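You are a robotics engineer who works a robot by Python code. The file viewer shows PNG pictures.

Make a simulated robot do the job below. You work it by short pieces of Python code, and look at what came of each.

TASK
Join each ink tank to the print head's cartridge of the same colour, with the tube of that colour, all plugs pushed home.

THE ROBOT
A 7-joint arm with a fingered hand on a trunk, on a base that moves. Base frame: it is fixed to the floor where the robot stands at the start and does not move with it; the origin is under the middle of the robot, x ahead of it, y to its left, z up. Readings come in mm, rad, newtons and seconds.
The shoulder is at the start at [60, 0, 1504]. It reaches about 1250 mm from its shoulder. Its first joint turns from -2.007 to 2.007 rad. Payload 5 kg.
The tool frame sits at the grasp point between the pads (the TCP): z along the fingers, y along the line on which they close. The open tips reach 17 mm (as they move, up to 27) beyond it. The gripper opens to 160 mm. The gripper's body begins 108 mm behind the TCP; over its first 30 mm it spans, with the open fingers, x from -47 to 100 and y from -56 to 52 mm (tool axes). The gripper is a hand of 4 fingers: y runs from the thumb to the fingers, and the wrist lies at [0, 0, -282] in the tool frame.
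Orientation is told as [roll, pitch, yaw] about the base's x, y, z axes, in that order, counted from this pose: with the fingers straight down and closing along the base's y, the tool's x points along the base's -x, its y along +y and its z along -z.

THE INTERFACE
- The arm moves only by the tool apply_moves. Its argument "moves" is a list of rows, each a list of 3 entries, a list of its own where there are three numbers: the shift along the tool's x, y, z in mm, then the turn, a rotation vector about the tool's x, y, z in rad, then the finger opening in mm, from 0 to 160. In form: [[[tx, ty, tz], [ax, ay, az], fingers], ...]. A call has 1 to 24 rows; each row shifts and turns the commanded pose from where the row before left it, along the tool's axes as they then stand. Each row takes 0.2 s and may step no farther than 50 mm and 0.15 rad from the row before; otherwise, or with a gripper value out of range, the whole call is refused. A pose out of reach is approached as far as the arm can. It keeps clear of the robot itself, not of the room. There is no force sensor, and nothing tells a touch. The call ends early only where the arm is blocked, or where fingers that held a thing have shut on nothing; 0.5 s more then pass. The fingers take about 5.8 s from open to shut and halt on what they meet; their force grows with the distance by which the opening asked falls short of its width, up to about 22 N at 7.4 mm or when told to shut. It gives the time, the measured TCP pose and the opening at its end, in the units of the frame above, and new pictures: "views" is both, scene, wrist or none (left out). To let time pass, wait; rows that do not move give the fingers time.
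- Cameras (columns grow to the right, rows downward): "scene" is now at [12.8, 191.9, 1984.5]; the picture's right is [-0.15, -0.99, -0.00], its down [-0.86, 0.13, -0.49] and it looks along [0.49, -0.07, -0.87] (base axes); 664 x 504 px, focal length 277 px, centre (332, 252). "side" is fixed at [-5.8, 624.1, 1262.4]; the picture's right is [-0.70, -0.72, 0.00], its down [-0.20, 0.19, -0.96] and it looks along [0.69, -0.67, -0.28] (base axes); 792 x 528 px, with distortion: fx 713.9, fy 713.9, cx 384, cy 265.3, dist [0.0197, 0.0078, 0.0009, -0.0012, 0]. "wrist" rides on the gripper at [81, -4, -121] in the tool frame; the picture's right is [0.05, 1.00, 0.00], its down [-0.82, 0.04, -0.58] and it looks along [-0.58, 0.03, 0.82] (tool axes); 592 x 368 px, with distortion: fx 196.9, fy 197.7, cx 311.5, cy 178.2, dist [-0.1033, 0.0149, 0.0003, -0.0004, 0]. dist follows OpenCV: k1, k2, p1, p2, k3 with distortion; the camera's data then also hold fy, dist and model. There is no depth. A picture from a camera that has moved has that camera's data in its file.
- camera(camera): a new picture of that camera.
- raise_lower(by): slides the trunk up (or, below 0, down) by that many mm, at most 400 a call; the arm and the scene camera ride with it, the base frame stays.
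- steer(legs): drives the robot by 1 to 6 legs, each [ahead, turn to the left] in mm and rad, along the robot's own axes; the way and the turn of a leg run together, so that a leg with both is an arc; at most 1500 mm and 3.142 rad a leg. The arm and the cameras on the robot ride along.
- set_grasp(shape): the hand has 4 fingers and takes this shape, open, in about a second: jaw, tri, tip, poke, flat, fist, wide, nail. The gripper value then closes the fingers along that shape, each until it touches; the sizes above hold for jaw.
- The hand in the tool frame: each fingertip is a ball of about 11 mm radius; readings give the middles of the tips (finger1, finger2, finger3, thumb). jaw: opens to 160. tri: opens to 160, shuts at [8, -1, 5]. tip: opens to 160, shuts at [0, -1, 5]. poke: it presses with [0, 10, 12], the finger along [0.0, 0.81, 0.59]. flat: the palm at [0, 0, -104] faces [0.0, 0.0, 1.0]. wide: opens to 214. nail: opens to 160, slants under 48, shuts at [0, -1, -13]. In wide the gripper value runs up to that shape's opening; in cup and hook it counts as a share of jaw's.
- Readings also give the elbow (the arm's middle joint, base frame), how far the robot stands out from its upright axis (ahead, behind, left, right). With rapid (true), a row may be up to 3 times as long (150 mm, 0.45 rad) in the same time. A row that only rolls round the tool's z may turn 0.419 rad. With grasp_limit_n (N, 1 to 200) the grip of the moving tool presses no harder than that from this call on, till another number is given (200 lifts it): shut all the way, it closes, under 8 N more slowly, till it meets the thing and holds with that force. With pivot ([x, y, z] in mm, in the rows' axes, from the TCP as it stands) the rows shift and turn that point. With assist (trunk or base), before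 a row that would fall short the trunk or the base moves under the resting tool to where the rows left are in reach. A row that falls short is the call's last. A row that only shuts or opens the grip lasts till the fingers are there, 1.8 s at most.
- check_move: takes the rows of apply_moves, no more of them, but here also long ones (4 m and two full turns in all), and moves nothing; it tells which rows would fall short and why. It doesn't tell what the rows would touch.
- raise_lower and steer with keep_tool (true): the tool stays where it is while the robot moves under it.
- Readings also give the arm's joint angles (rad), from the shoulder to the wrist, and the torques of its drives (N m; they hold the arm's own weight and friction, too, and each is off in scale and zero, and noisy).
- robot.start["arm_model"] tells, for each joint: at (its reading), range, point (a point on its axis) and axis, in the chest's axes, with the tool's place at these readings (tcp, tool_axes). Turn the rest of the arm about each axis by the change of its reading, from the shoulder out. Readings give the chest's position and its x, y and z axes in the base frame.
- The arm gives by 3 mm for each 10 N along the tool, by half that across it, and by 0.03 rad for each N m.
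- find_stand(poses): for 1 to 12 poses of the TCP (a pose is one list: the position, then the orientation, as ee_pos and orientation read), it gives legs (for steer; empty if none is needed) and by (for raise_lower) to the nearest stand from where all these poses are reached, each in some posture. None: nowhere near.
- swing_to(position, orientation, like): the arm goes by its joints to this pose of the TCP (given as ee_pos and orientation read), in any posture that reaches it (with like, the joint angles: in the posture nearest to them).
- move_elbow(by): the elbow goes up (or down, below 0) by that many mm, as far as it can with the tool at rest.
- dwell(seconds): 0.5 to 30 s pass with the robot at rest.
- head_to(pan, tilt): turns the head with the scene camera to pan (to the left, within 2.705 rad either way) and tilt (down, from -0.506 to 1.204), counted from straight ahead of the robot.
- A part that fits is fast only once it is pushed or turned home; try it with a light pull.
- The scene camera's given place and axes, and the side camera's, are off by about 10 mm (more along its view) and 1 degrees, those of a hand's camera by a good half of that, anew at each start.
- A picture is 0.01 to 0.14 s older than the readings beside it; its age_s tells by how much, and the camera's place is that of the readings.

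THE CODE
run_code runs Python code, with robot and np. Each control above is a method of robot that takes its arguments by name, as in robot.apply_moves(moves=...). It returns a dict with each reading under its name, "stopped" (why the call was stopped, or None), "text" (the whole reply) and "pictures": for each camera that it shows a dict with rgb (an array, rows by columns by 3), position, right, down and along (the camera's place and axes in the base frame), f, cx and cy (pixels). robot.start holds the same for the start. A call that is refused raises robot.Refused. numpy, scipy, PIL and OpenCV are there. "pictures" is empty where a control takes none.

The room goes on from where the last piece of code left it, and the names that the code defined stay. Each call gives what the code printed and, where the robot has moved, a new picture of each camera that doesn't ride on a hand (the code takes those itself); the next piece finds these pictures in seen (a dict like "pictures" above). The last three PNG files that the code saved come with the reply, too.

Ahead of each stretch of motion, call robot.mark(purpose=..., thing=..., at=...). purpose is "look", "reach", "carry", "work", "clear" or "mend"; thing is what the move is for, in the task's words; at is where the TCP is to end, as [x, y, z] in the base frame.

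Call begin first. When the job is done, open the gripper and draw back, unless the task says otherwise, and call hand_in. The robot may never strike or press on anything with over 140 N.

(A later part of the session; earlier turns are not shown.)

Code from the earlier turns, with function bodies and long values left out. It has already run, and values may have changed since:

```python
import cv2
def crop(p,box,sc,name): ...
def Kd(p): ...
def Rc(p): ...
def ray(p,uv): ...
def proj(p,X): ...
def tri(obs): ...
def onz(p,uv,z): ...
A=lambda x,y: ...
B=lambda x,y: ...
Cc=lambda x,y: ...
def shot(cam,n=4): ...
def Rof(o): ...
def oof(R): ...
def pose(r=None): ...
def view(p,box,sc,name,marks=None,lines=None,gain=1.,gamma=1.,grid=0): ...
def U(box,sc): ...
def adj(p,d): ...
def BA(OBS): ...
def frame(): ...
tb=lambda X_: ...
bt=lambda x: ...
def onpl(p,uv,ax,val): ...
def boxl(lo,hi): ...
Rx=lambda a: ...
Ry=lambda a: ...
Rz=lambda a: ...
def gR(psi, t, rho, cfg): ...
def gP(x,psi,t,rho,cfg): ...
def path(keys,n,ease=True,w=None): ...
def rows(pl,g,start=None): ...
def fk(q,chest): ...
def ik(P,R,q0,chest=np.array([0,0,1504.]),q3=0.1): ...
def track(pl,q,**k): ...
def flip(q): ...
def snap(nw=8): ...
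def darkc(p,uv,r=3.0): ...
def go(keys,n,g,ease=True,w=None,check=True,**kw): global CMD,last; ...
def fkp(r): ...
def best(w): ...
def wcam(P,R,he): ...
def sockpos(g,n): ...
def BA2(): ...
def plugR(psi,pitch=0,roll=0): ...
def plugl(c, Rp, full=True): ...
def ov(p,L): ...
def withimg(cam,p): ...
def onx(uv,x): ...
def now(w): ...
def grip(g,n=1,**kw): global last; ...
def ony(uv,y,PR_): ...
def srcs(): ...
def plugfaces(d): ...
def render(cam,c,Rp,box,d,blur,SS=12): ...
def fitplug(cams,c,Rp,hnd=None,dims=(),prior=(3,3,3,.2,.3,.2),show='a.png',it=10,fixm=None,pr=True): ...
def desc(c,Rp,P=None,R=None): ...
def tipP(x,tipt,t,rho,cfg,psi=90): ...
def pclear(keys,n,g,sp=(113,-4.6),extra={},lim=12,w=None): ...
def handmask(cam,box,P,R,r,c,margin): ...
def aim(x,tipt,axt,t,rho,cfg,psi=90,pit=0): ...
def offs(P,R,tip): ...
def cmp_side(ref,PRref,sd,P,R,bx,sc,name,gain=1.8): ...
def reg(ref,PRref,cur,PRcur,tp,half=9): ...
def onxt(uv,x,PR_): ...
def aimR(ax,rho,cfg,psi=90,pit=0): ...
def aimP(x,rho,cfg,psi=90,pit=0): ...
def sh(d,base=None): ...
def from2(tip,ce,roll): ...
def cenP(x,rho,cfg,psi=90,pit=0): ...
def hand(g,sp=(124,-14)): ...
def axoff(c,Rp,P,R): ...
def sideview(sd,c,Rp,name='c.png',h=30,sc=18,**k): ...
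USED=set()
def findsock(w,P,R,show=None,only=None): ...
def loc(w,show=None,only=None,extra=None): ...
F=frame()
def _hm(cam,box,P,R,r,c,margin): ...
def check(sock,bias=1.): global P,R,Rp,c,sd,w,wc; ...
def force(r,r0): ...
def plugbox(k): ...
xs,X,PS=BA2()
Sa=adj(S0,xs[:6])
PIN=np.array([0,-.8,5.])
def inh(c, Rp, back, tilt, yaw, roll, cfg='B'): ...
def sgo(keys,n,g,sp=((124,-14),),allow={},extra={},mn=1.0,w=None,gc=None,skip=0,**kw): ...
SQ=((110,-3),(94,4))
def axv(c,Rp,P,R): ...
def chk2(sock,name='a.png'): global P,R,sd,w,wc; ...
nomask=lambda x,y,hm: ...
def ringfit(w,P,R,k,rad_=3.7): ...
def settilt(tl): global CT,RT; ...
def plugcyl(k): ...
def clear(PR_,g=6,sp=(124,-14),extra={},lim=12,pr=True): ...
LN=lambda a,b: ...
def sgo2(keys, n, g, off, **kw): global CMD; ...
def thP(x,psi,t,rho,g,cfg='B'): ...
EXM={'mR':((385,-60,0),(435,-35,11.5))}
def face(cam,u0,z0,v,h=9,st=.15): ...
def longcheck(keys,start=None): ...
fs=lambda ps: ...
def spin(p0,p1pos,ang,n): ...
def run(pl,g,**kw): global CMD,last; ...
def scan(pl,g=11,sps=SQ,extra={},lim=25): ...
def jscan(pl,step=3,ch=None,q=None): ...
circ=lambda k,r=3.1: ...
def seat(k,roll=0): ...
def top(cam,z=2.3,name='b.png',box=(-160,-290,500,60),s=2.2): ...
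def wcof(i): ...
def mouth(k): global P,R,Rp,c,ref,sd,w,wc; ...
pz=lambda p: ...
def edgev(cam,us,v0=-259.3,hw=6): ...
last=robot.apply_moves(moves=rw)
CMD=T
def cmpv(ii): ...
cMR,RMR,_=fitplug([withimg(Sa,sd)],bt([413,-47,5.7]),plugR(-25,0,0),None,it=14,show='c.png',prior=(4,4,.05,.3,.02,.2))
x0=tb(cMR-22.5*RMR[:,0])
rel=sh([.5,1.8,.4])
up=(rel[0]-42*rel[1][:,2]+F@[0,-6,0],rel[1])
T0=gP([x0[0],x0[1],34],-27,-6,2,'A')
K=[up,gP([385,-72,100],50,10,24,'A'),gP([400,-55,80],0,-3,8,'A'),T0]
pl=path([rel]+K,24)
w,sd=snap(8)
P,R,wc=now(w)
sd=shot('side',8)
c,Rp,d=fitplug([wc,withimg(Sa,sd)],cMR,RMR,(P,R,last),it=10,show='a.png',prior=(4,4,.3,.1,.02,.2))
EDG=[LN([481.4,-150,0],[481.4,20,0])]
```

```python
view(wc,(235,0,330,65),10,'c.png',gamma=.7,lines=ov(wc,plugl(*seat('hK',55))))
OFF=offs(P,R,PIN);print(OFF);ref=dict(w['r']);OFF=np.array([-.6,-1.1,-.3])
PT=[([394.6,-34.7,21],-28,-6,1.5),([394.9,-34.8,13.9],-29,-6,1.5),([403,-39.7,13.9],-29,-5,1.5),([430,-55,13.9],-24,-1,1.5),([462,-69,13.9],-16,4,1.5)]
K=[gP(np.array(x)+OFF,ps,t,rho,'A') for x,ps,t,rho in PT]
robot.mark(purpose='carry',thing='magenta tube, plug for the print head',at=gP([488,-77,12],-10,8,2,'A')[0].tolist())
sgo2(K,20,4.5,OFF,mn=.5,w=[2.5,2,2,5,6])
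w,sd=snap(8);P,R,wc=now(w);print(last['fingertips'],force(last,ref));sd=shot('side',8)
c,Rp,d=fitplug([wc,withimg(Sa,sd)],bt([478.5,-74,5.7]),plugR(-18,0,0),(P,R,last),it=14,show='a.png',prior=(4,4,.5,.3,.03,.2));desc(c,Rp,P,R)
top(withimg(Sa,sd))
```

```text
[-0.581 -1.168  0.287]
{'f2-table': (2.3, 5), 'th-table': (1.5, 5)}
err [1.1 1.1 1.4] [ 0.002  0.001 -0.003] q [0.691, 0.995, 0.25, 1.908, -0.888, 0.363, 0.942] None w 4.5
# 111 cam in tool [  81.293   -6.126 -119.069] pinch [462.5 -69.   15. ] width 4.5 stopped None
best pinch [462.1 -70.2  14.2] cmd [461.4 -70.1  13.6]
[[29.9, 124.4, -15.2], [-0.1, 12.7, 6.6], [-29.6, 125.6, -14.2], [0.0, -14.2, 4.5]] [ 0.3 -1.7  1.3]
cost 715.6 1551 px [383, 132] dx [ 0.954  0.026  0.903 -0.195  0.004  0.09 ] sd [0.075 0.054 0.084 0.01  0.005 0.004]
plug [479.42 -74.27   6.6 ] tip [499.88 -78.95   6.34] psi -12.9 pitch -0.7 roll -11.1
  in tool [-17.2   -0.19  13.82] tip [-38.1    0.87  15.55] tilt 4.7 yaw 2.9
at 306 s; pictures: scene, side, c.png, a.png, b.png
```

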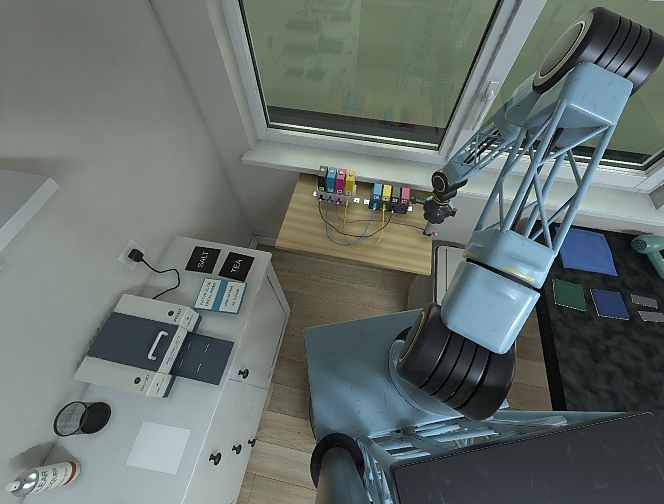

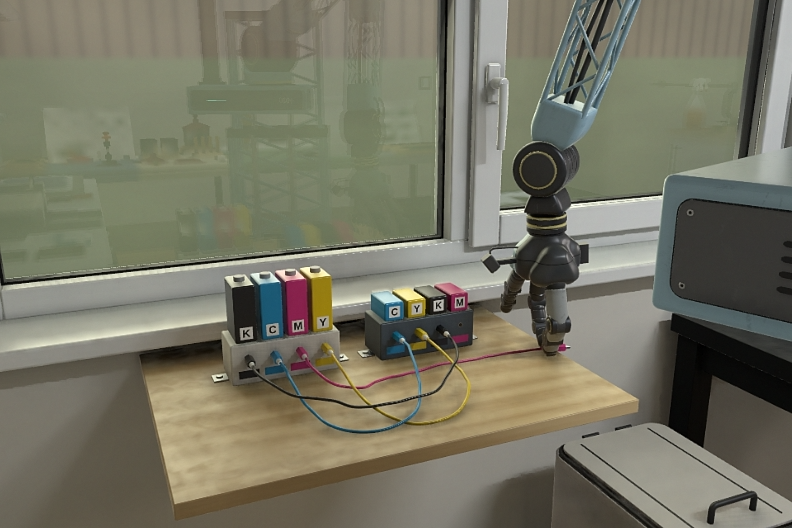

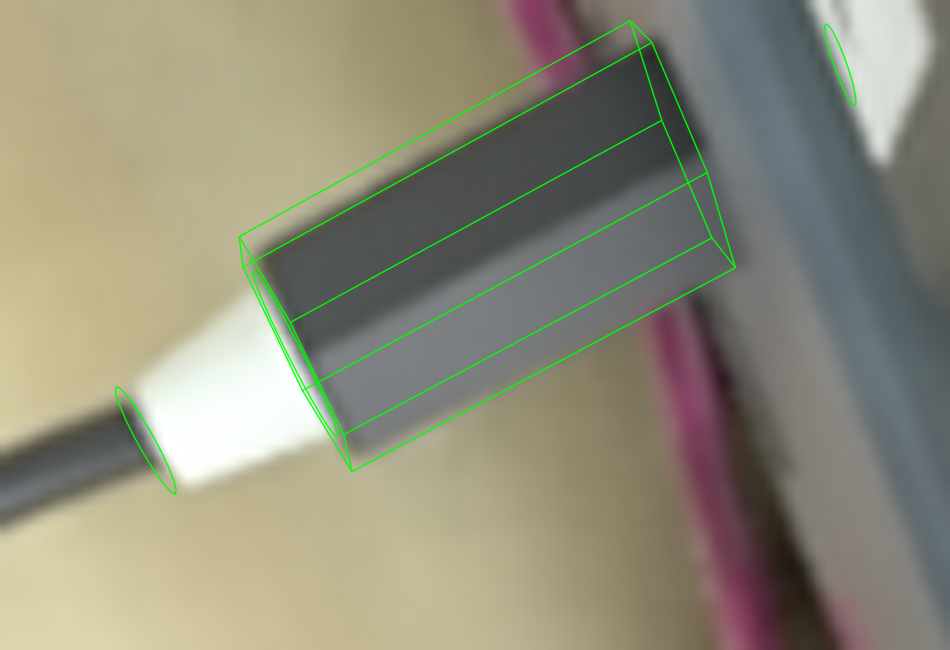

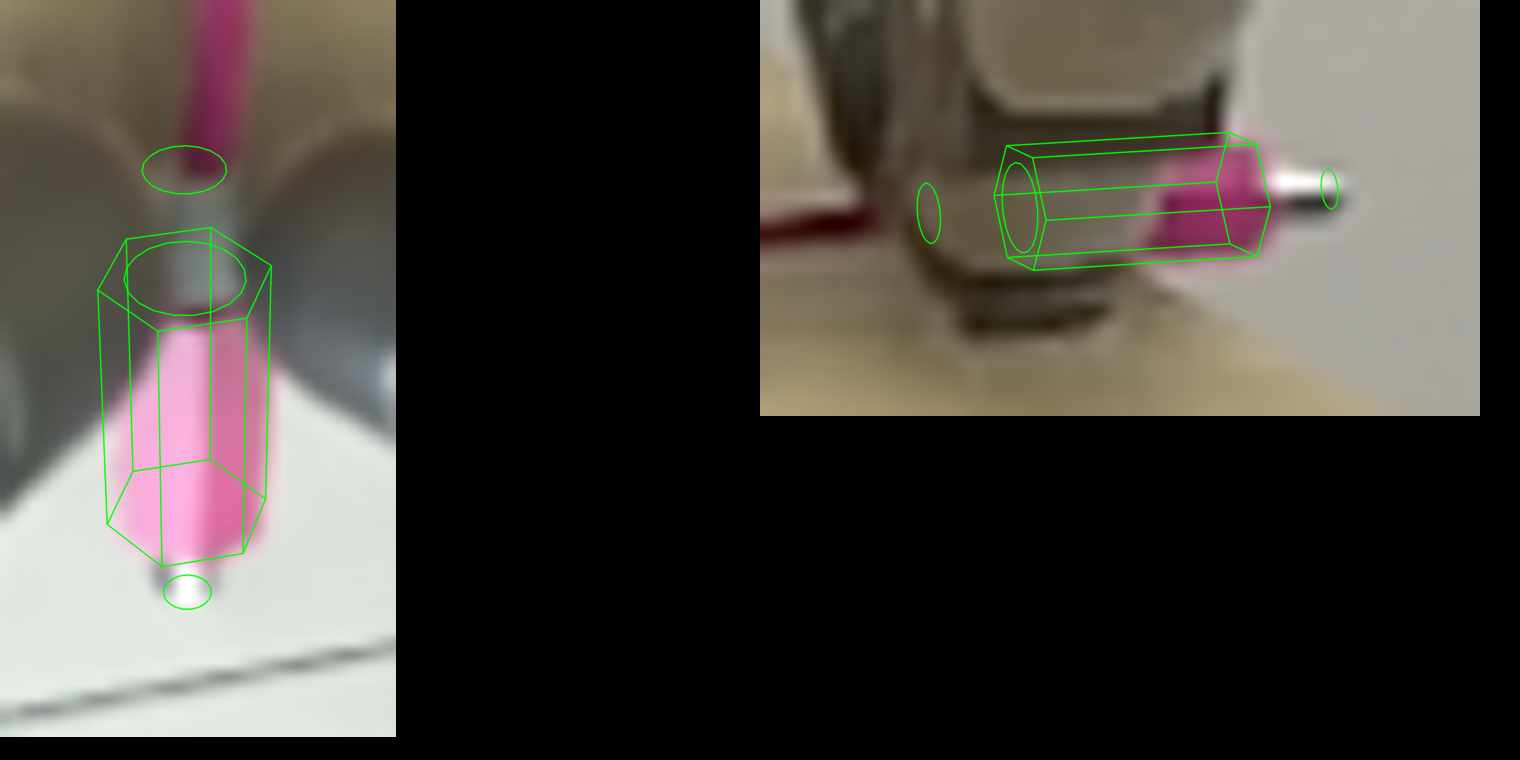

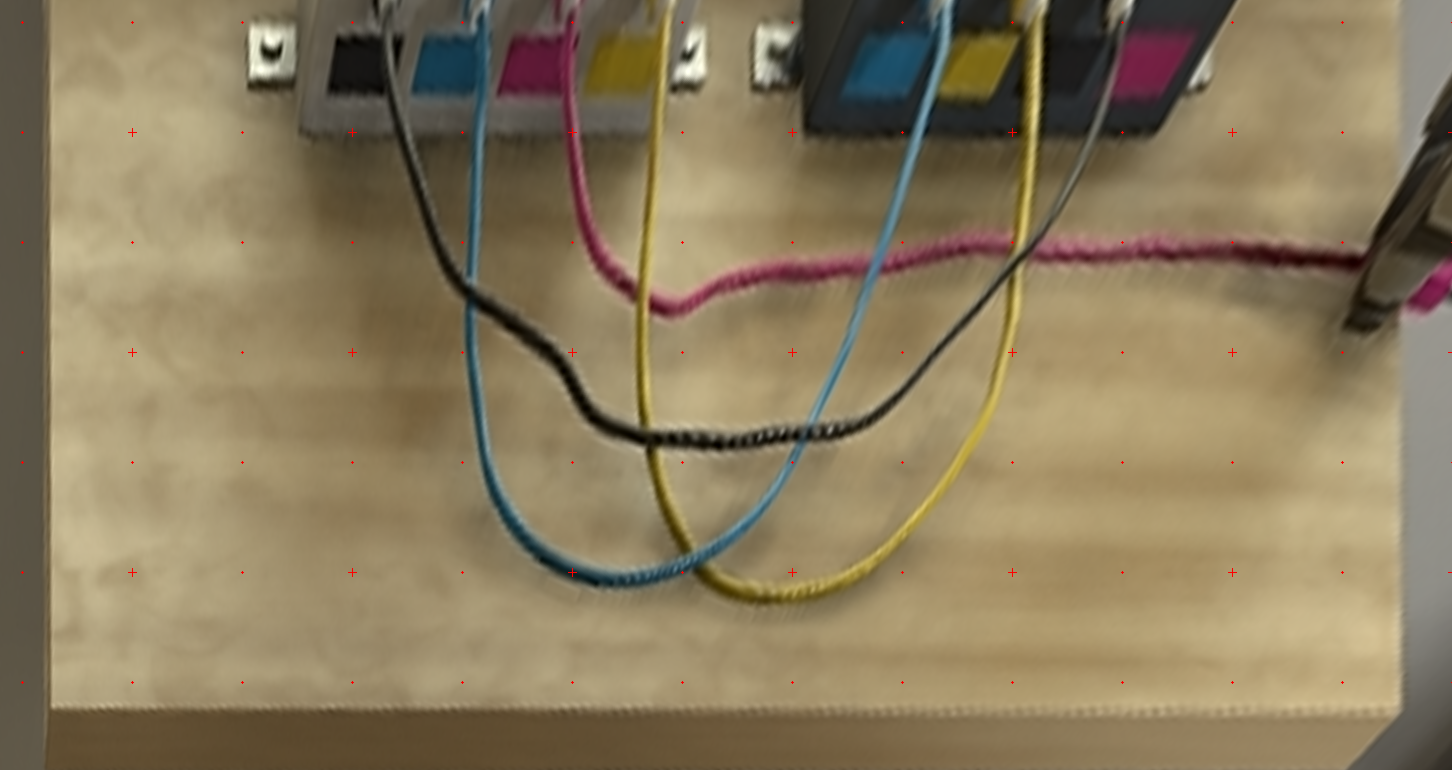

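```python
OFF=np.array([-.7,-.3,-.6])
PT=[([472,-72,14],-11,6,1.5),([481.5,-73,13.9],-7,8,2),([485.5,-73.3,13.2],-5,8.5,2),([489.5,-73.5,11.4],-4,9,2)]
K=[gP(np.array(x)+OFF,ps,t,rho,'A') for x,ps,t,rho in PT]
sgo2(K,10,4.5,OFF,mn=-.5,w=[3,3,1.5,1.7])
w,sd=snap(8);P,R,wc=now(w);print(last['fingertips'],force(last,ref));sd=shot('side',8)
c,Rp,d=fitplug([wc,withimg(Sa,sd)],bt([504,-75,-1]),plugR(-8,-12,30),(P,R,last),it=14,show='a.png',prior=(4,4,3,.3,.2,.2));desc(c,Rp,P,R)
top(withimg(Sa,sd));sideview(sd,c,Rp,'c.png',h=35,sc=14);
```

```text
{'f2-table': (2.4, 2), 'th-table': (0.7, 9)}
err [-1.8  1.8  4.1] [0.004 0.006 0.001] q [0.646, 0.984, 0.188, 1.923, -1.023, 0.36, 0.883] None w 4.7
# 112 cam in tool [  81.522   -6.42  -119.375] pinch [486.9 -72.   14.9] width 4.7 stopped None
best pinch [487.1 -72.9  14.7] cmd [488.8 -73.8  10.8]
[[29.9, 124.4, -15.2], [-0.1, 12.7, 6.6], [-29.6, 125.6, -14.2], [0.0, -14.2, 4.5]] [ 4.7 -1.9 -9. ]
cost 614.6 1071 px [225, 130] dx [ 0.232  1.283  0.251  0.375 -0.049  0.002] sd [0.216 0.095 0.147 0.031 0.005 0.005]
plug [504.54 -74.08  -0.21] tip [524.93 -77.58  -3.79] psi -9.7 pitch -9.8 roll 50.1
  in tool [-14.97  -1.17  22.42] tip [-34.79  -3.31  29.01] tilt 18.3 yaw -5.9
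at 308 s; pictures: scene, side, a.png, b.png, c.png
```

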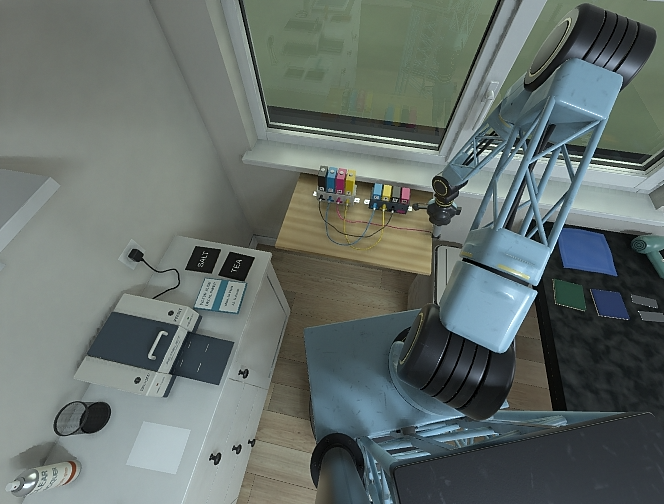

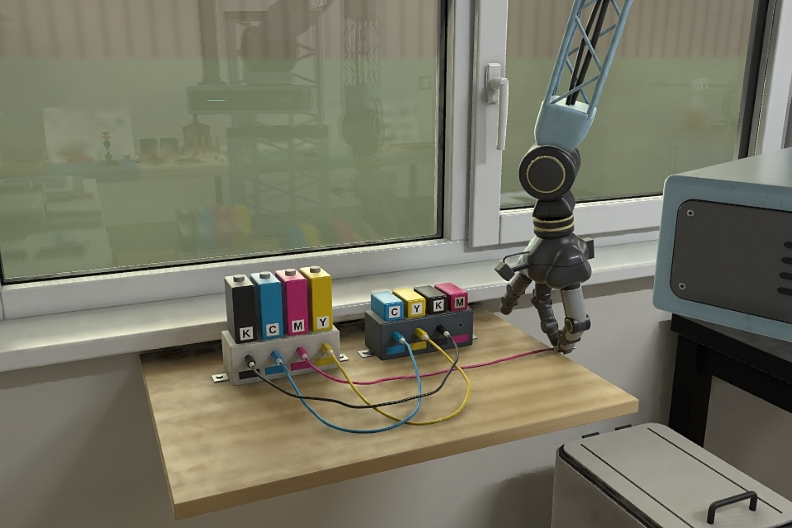

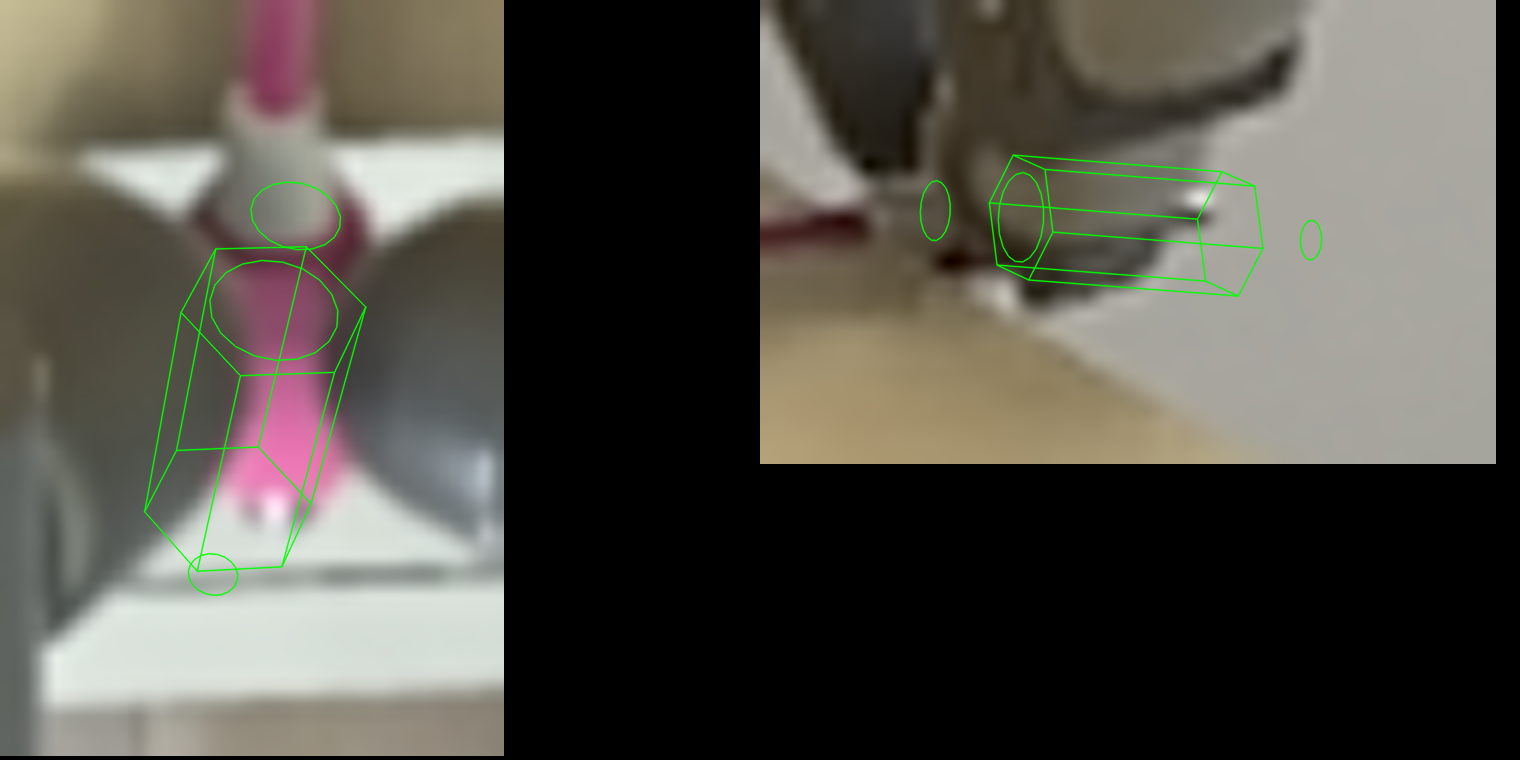

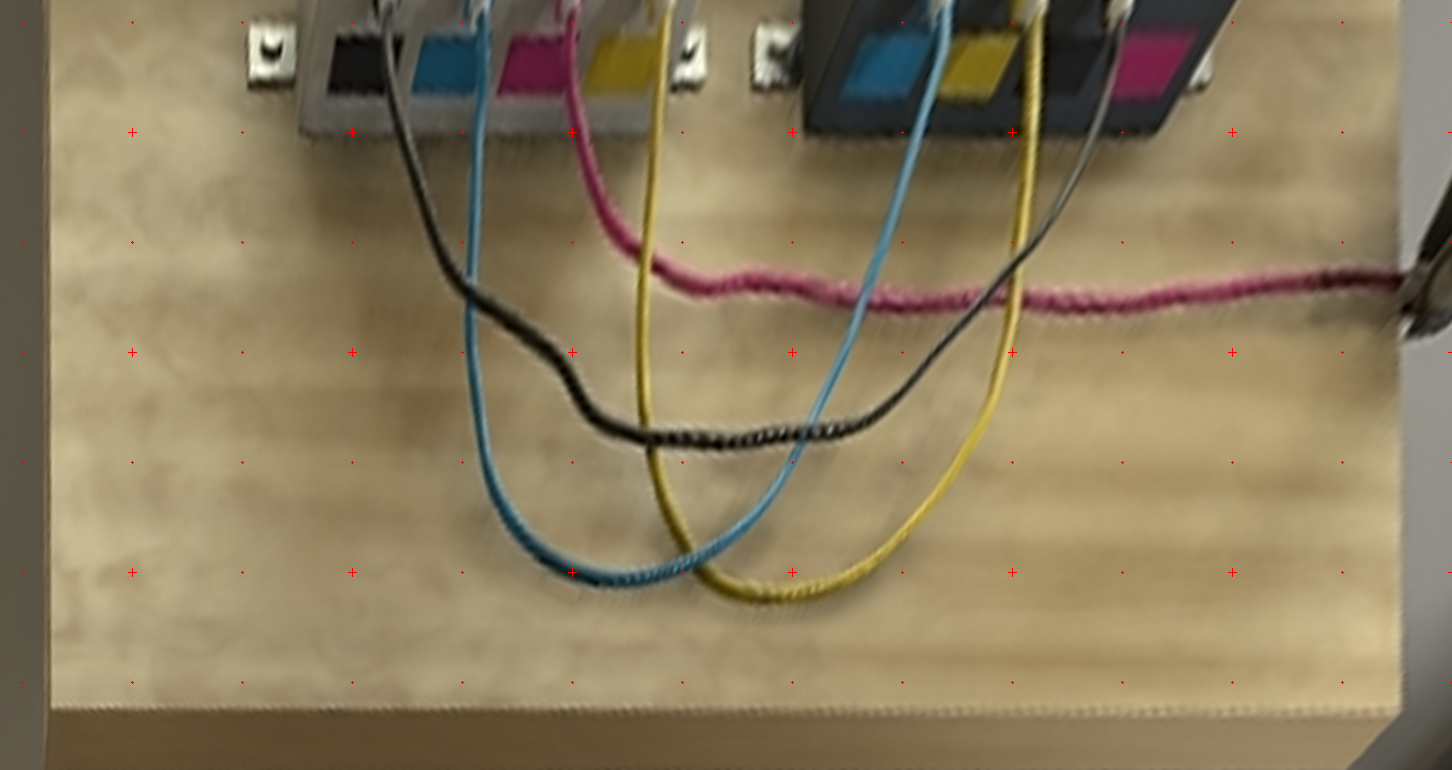

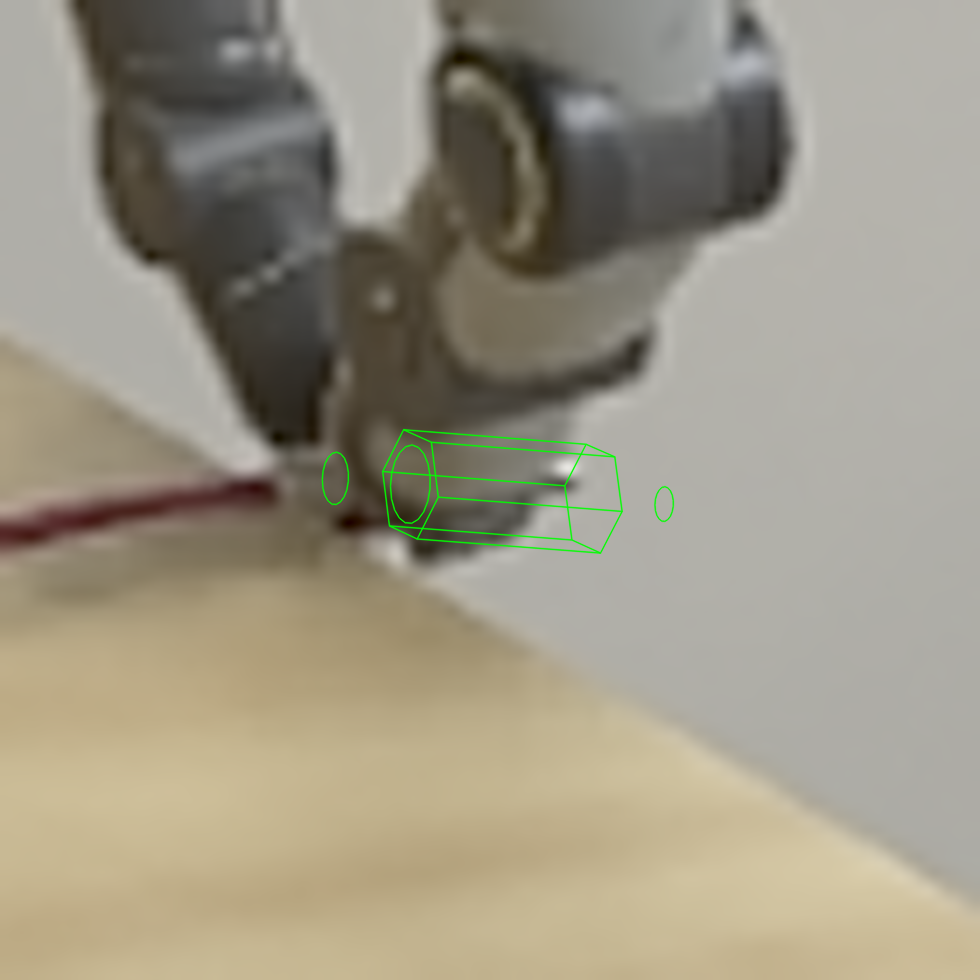

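```python
c,Rp,d=fitplug([wc,withimg(Sa,sd)],bt([495,-73,3.5]),plugR(-2,-3,30),(P,R,last),it=14,show='a.png',prior=(4,4,1,.3,.05,.2));desc(c,Rp,P,R)
def edgeu(cam,vs,u0=481.4,hw=6):
    out=[]
    for v_ in vs:
        uu=np.linspace(u0-hw,u0+hw,49);q=proj(cam,bt(np.c_[uu,np.full(49,v_),0*uu])).astype(np.float32);px=cv2.remap(cam['rgbf'],q[None,:,0],q[None,:,1],cv2.INTER_LINEAR)[0][:,2]
        g=np.abs(np.gradient(px));g=np.maximum(g-.5*g.max(),0);out.append(round(float((g*uu).sum()/g.sum()),1))
    return out
print(edgeu(wc,[-80,-66,-62,-58,-54,-50]))
a=Rp[:,0]@F;R00=plugR(np.degrees(np.arctan2(a[1],a[0])),np.degrees(np.arcsin(a[2])),0)
for tl in(14,20):
  for rho in(15,22,29):
    for yaw in(8,14,20):
        T=inh(c,R00,4.3,tl,yaw,rho,'A');print(tl,rho,yaw,clear(T,16,pr=False),clear(T,6,SQ[1],pr=False))
```

```text
cost 751.6 1293 px [331, 98] dx [ 0.72  -0.109 -1.949  0.585  0.049 -0.015] sd [0.107 0.061 0.094 0.025 0.004 0.004]
plug [495.66 -72.14   1.72] tip [516.56 -72.33  -0.29] psi -0.5 pitch -5.5 roll 63.1
  in tool [-6.36  0.19 19.19] tip [-26.67   1.42  24.38] tilt 14.3 yaw 3.4
[482.3, 480.7, 483.2, 483.3, 483.9, 480.6]
14 15 8 {'f2-table': -0.7, 'th-table': -1.8} {'f2-table': -1.1, 'th-table': -2.1}
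14 15 14 {'f2-table': -2.1, 'th-table': 0.4} {'f2-table': -2.3, 'th-table': -0.4, 'f1-table': 11.9}
14 15 20 {'f2-table': -3.3, 'th-table': 2.7} {'f2-table': -3.4, 'th-table': 1.3, 'f1-table': 11.2}
14 22 8 {'f2-table': 1.0, 'th-table': -2.8} {'f2-table': 0.0, 'th-table': -2.8}
14 22 14 {'f2-table': -0.2, 'th-table': -0.4} {'f2-table': -1.1, 'th-table': -1.0}
14 22 20 {'f2-table': -1.3, 'th-table': 2.1} {'f2-table': -2.1, 'th-table': 0.9}
14 29 8 {'f2-table': 2.8, 'th-table': -3.9} {'f2-table': 1.3, 'th-table': -3.7}
14 29 14 {'f2-table': 1.7, 'th-table': -1.4} {'f2-table': 0.2, 'th-table': -1.7}
14 29 20 {'f2-table': 0.8, 'th-table': 1.3} {'f2-table': -0.7, 'th-table': 0.3}
20 15 8 {'f2-table': -0.6, 'th-table': -2.6} {'f2-table': -1.0, 'th-table': -2.7, 'f1-table': 9.3}
20 15 14 {'f2-table': -2.1, 'th-table': -0.3} {'f2-table': -2.2, 'th-table': -1.0, 'f1-table': 9.0}
20 15 20 {'f2-table': -3.2, 'th-table': 1.9} {'f2-table': -3.3, 'th-table': 0.8, 'f1-table': 8.3}
20 22 8 {'f2-table': 1.1, 'th-table': -3.9} {'f2-table': 0.1, 'th-table': -3.7}
20 22 14 {'f2-table': -0.2, 'th-table': -1.6} {'f2-table': -1.0, 'th-table': -1.9}
20 22 20 {'f2-table': -1.2, 'th-table': 0.9} {'f2-table': -2.0, 'th-table': -0.0}
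20 29 8 {'f2-table': 2.9, 'th-table': -5.7} {'f2-table': 1.4, 'th-table': -5.1}
20 29 14 {'f2-table': 1.8, 'th-table': -3.2} {'f2-table': 0.3, 'th-table': -3.1}
20 29 20 {'f2-table': 0.8, 'th-table': -0.5} {'f2-table': -0.6, 'th-table': -1.0}
at 308 s; pictures: a.png
```

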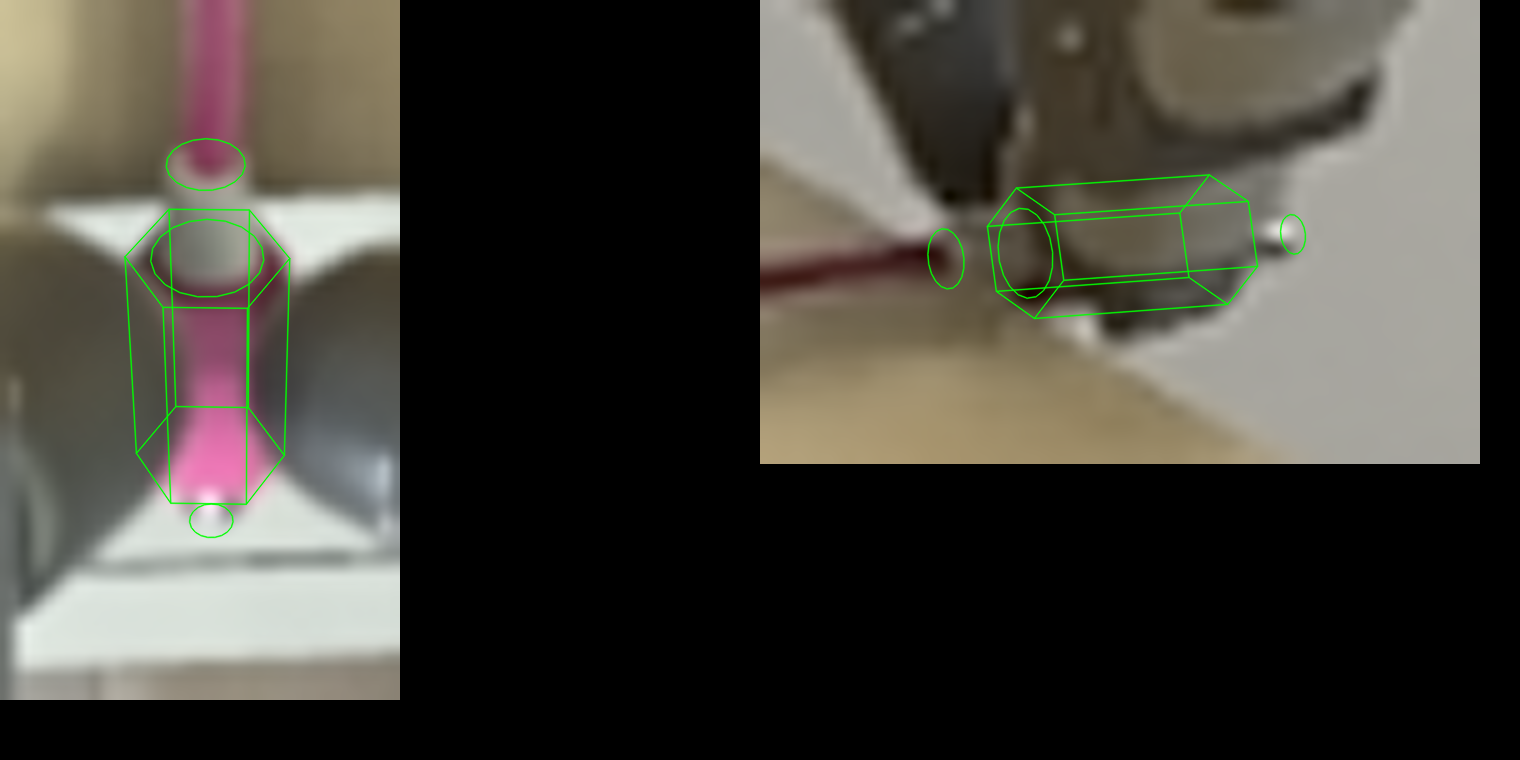

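```python
cMR,RMR=c,Rp
T=inh(cMR,R00,3.3,17,15,24,'A');clear(T,16);clear(T,6,SQ[1])
K1=(T[0]-T[1][:,2]*6+F@[2,0,7],T[1])
robot.mark(purpose='reach',thing='magenta tube, plug for the print head',at=T[0].tolist())
sgo([sh([0,0,6.5]),K1],9,17,mn=.5,w=[1,3.5],skip=1)
w,sd=snap(10);P,R,wc=now(w);print(last['fingertips']);sd=shot('side',8)
c,Rp,d=fitplug([wc,withimg(Sa,sd)],cMR,RMR,(P,R,last),it=12,show='a.png',prior=(4,4,1,.2,.05,.2));desc(c,Rp,P,R)
print(edgeu(wc,[-110,-100,-90,-82,-64,-58,-50,-40]))
view(wc,(240,110,390,230),8,'b.png',gamma=.8,lines=ov(wc,EDG));sideview(sd,c,Rp,'c.png',h=35,sc=14);
```

```text
{'f2-table': 0.7, 'th-table': 0.1}
{'f2-table': -0.2, 'th-table': -0.4}
{'f2-table': (7.0, 1), 'th-table': (3.2, 5)}
err [2.3 0.8 1.6] [0.005 0.001 0.   ] q [-0.243, 1.293, -0.798, 2.194, -0.564, -0.712, 0.833] None w 17.3
# 113 cam in tool [  82.153   -5.51  -120.667] pinch [495.4 -74.1  15.8] width 17.3 stopped None
best pinch [495.1 -74.6  15.4] cmd [493.1 -74.8  14.2]
[[29.9, 124.4, -15.2], [-0.1, 19.6, 5.9], [-29.6, 125.6, -14.2], [0.2, -21.2, 3.4]]
cost 1221.7 2502 px [654, 178] dx [ 0.079  0.894 -0.449  0.054 -0.054  0.03 ] sd [0.09  0.046 0.099 0.009 0.005 0.003]
plug [495.8  -71.34   2.31] tip [516.76 -72.3    1.34] psi -2.6 pitch -2.6 roll 66.4
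  in tool [ 2.61 -3.5  17.99] tip [-17.06  -9.16  22.67] tilt 12.9 yaw -15.6
[481.1, 481.2, 481.3, 481.1, 481.2, 481.4, 481.9, 481.4]
at 311 s; pictures: scene, side, a.png, b.png, c.png
```

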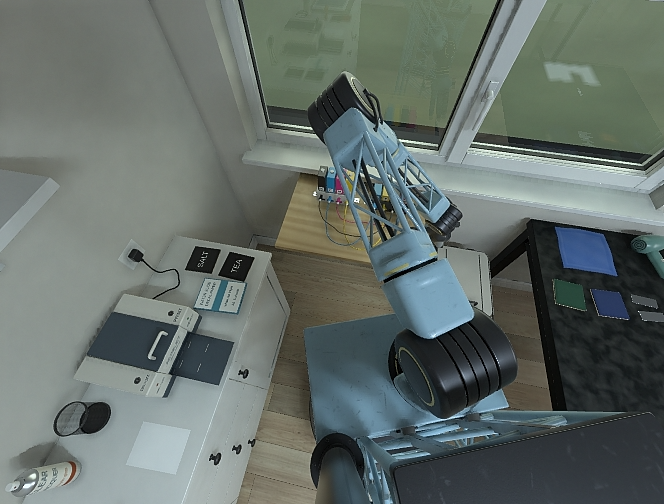

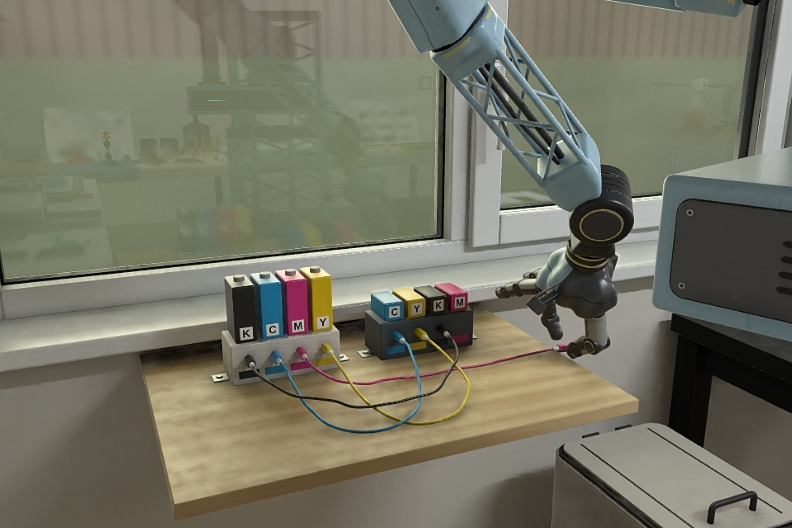

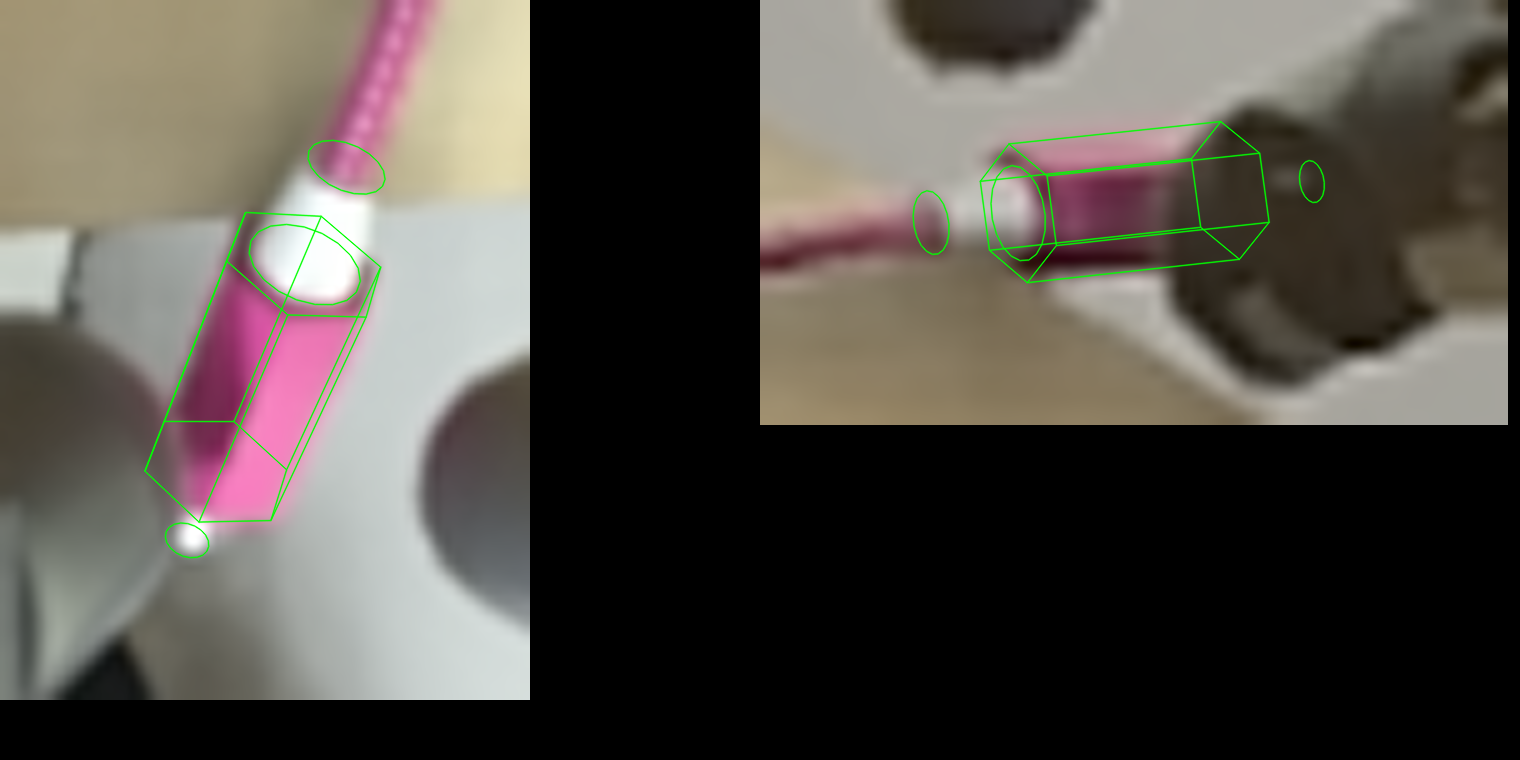

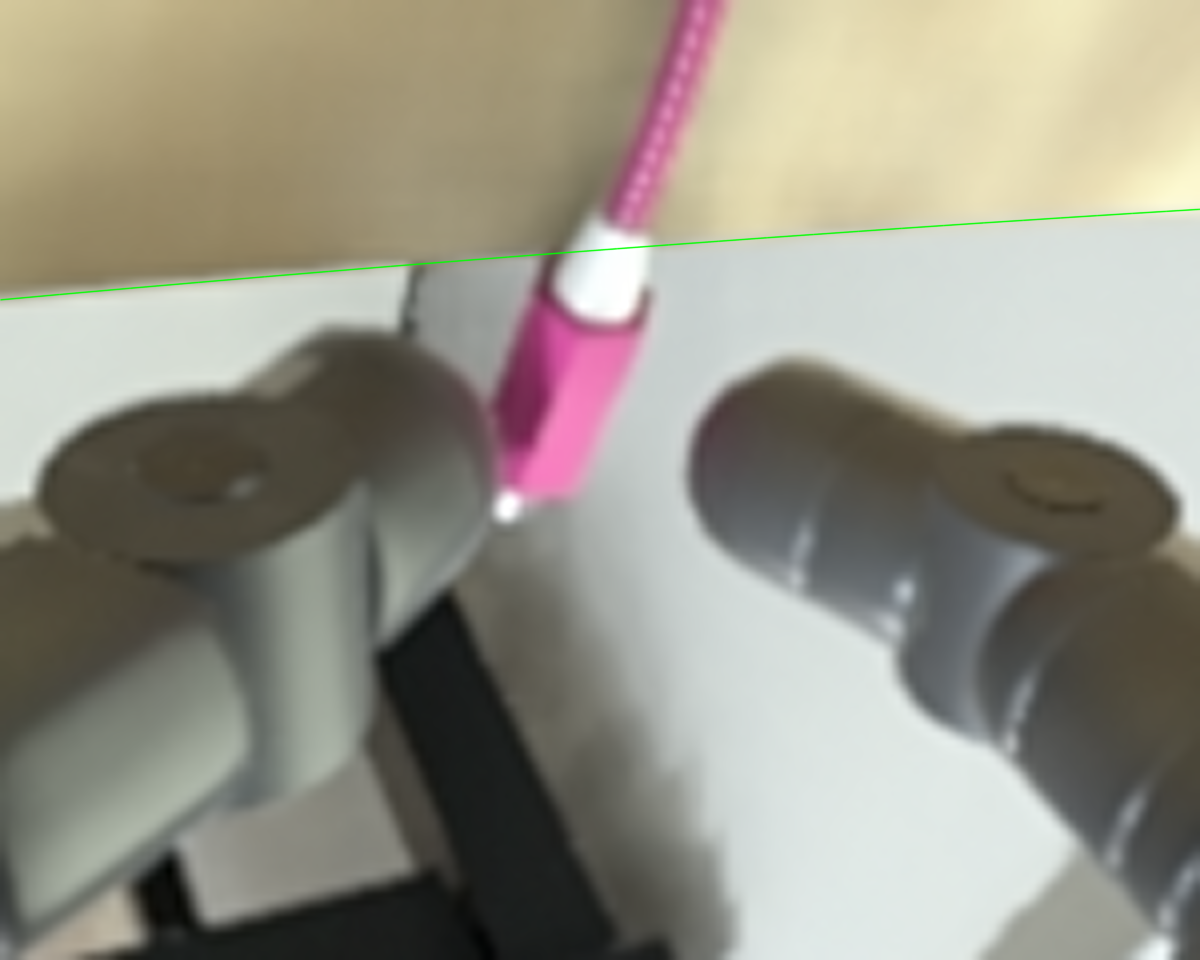

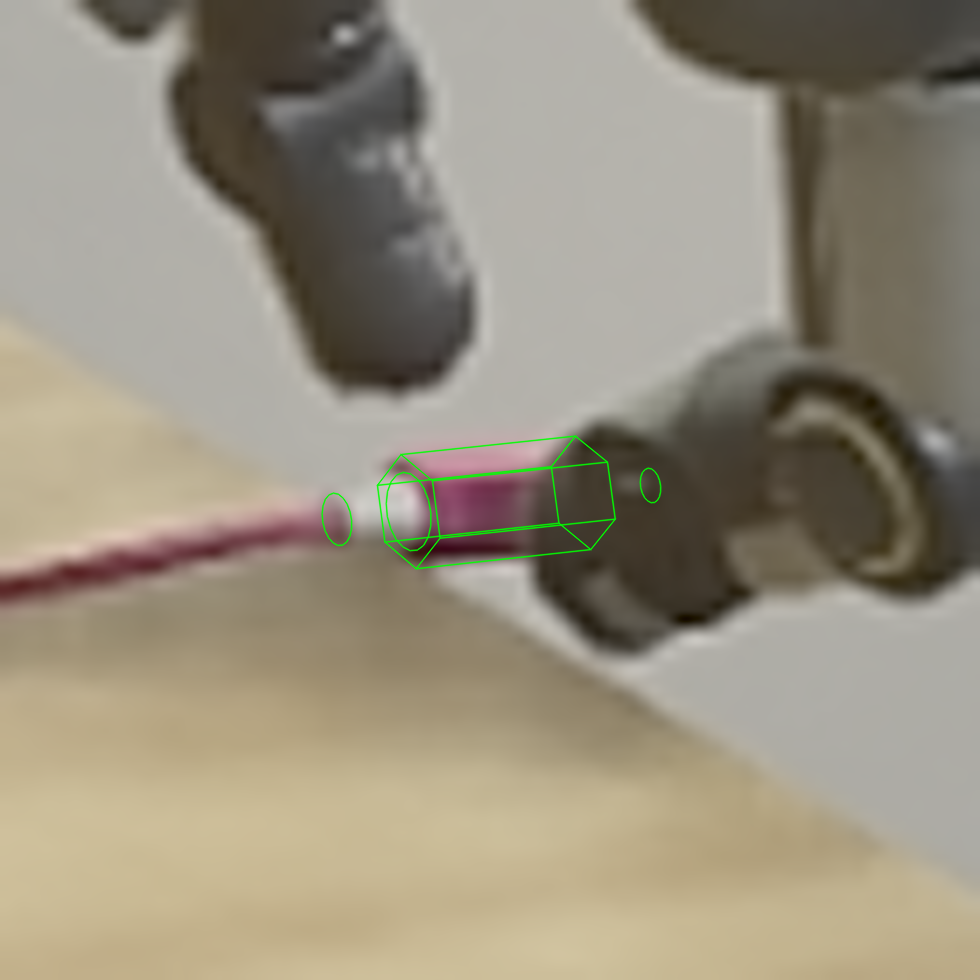

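```python
cMR,RMR=c+F@[0,0,.3],Rp;R00=plugR(-2.6,-3,0);ref=dict(w['r'])
T0=inh(cMR,R00,3.5,14,16,27,'A');clear(T0,17);clear(T0,6,SQ[1])
for rho in(43,46,49):clear(inh(X['hM']-F[:,1]*11.3,plugR(90,0,0),3.5,14,5,rho,'A'),5.6,SQ[1])
OFF=np.array([-1.5,-.2,-.9]);T=sh(OFF,T0);K1=(T[0]-T[1][:,2]*4+F@[1.8,0,0],T[1])
sgo2([K1,T],6,17,OFF,mn=-.5,w=[1.5,1])
w,sd=snap(10);P,R,wc=now(w);print(last['fingertips'],force(last,ref),tb(T0[0]+T0[1]@PIN));sd=shot('side',8)
c,Rp,d=fitplug([wc,withimg(Sa,sd)],cMR,RMR,(P,R,last),it=12,show='a.png',prior=(.5,2,.5,.2,.03,.2));desc(c,Rp,P,R);axoff(c,Rp,P,R);axoff(cMR,RMR,P,R)
view(wc,(240,110,390,230),8,'b.png',gamma=.8,lines=ov(wc,EDG));
```

```text
{'f2-table': 2.0, 'th-table': -0.1}
{'f2-table': 0.7, 'th-table': -0.5}
{'f2-headbase': 4.5, 'th-headbase': 0.4, 'f2-carts': 10.8, 'f3-carts': 6.8, 'f2-plughK': 10.9}
{'f2-headbase': 4.5, 'th-headbase': 0.4, 'f2-carts': 10.7, 'f3-carts': 10.1, 'f2-plughK': 11.6}
{'f2-headbase': 4.5, 'th-headbase': 0.4, 'f2-carts': 10.6}
{'th-table': (-0.1, 5), 'f2-table': (2.0, 5)}
err [ 1.3  1.8 -0.3] [ 0.002  0.003 -0.002] q [-0.264, 1.346, -0.792, 2.189, -0.471, -0.752, 0.812] None w 17.3
# 114 cam in tool [  81.68    -5.172 -121.531] pinch [492.1 -69.6   1.6] width 17.3 stopped None
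best pinch [492.  -70.9   1.5] cmd [490.8 -71.4   1.9]
[[29.9, 124.4, -15.2], [-0.1, 19.6, 5.9], [-29.6, 125.6, -14.2], [0.2, -21.2, 3.4]] [ 1.4  1.4 -1.1] [492.31  -71.186   2.797]
cost 970.7 2655 px [733, 150] dx [-0.684 -0.883 -0.105 -0.086  0.031  0.002] sd [0.111 0.046 0.1   0.009 0.002 0.002]
plug [495.07 -71.57   1.79] tip [516.03 -71.92   0.57] psi -1.0 pitch -3.3 roll 61.6
  in tool [-2.95 -1.95  5.09] tip [-22.57  -7.29  10.34] tilt 14.5 yaw -14.7
  pinch is 3.3 behind the middle; plug axis 0.8 deeper (+) than the pads; side -2.2
  pinch is 4.0 behind the middle; plug axis 1.3 deeper (+) than the pads; side -1.8
at 313 s; pictures: scene, side, a.png, b.png
```

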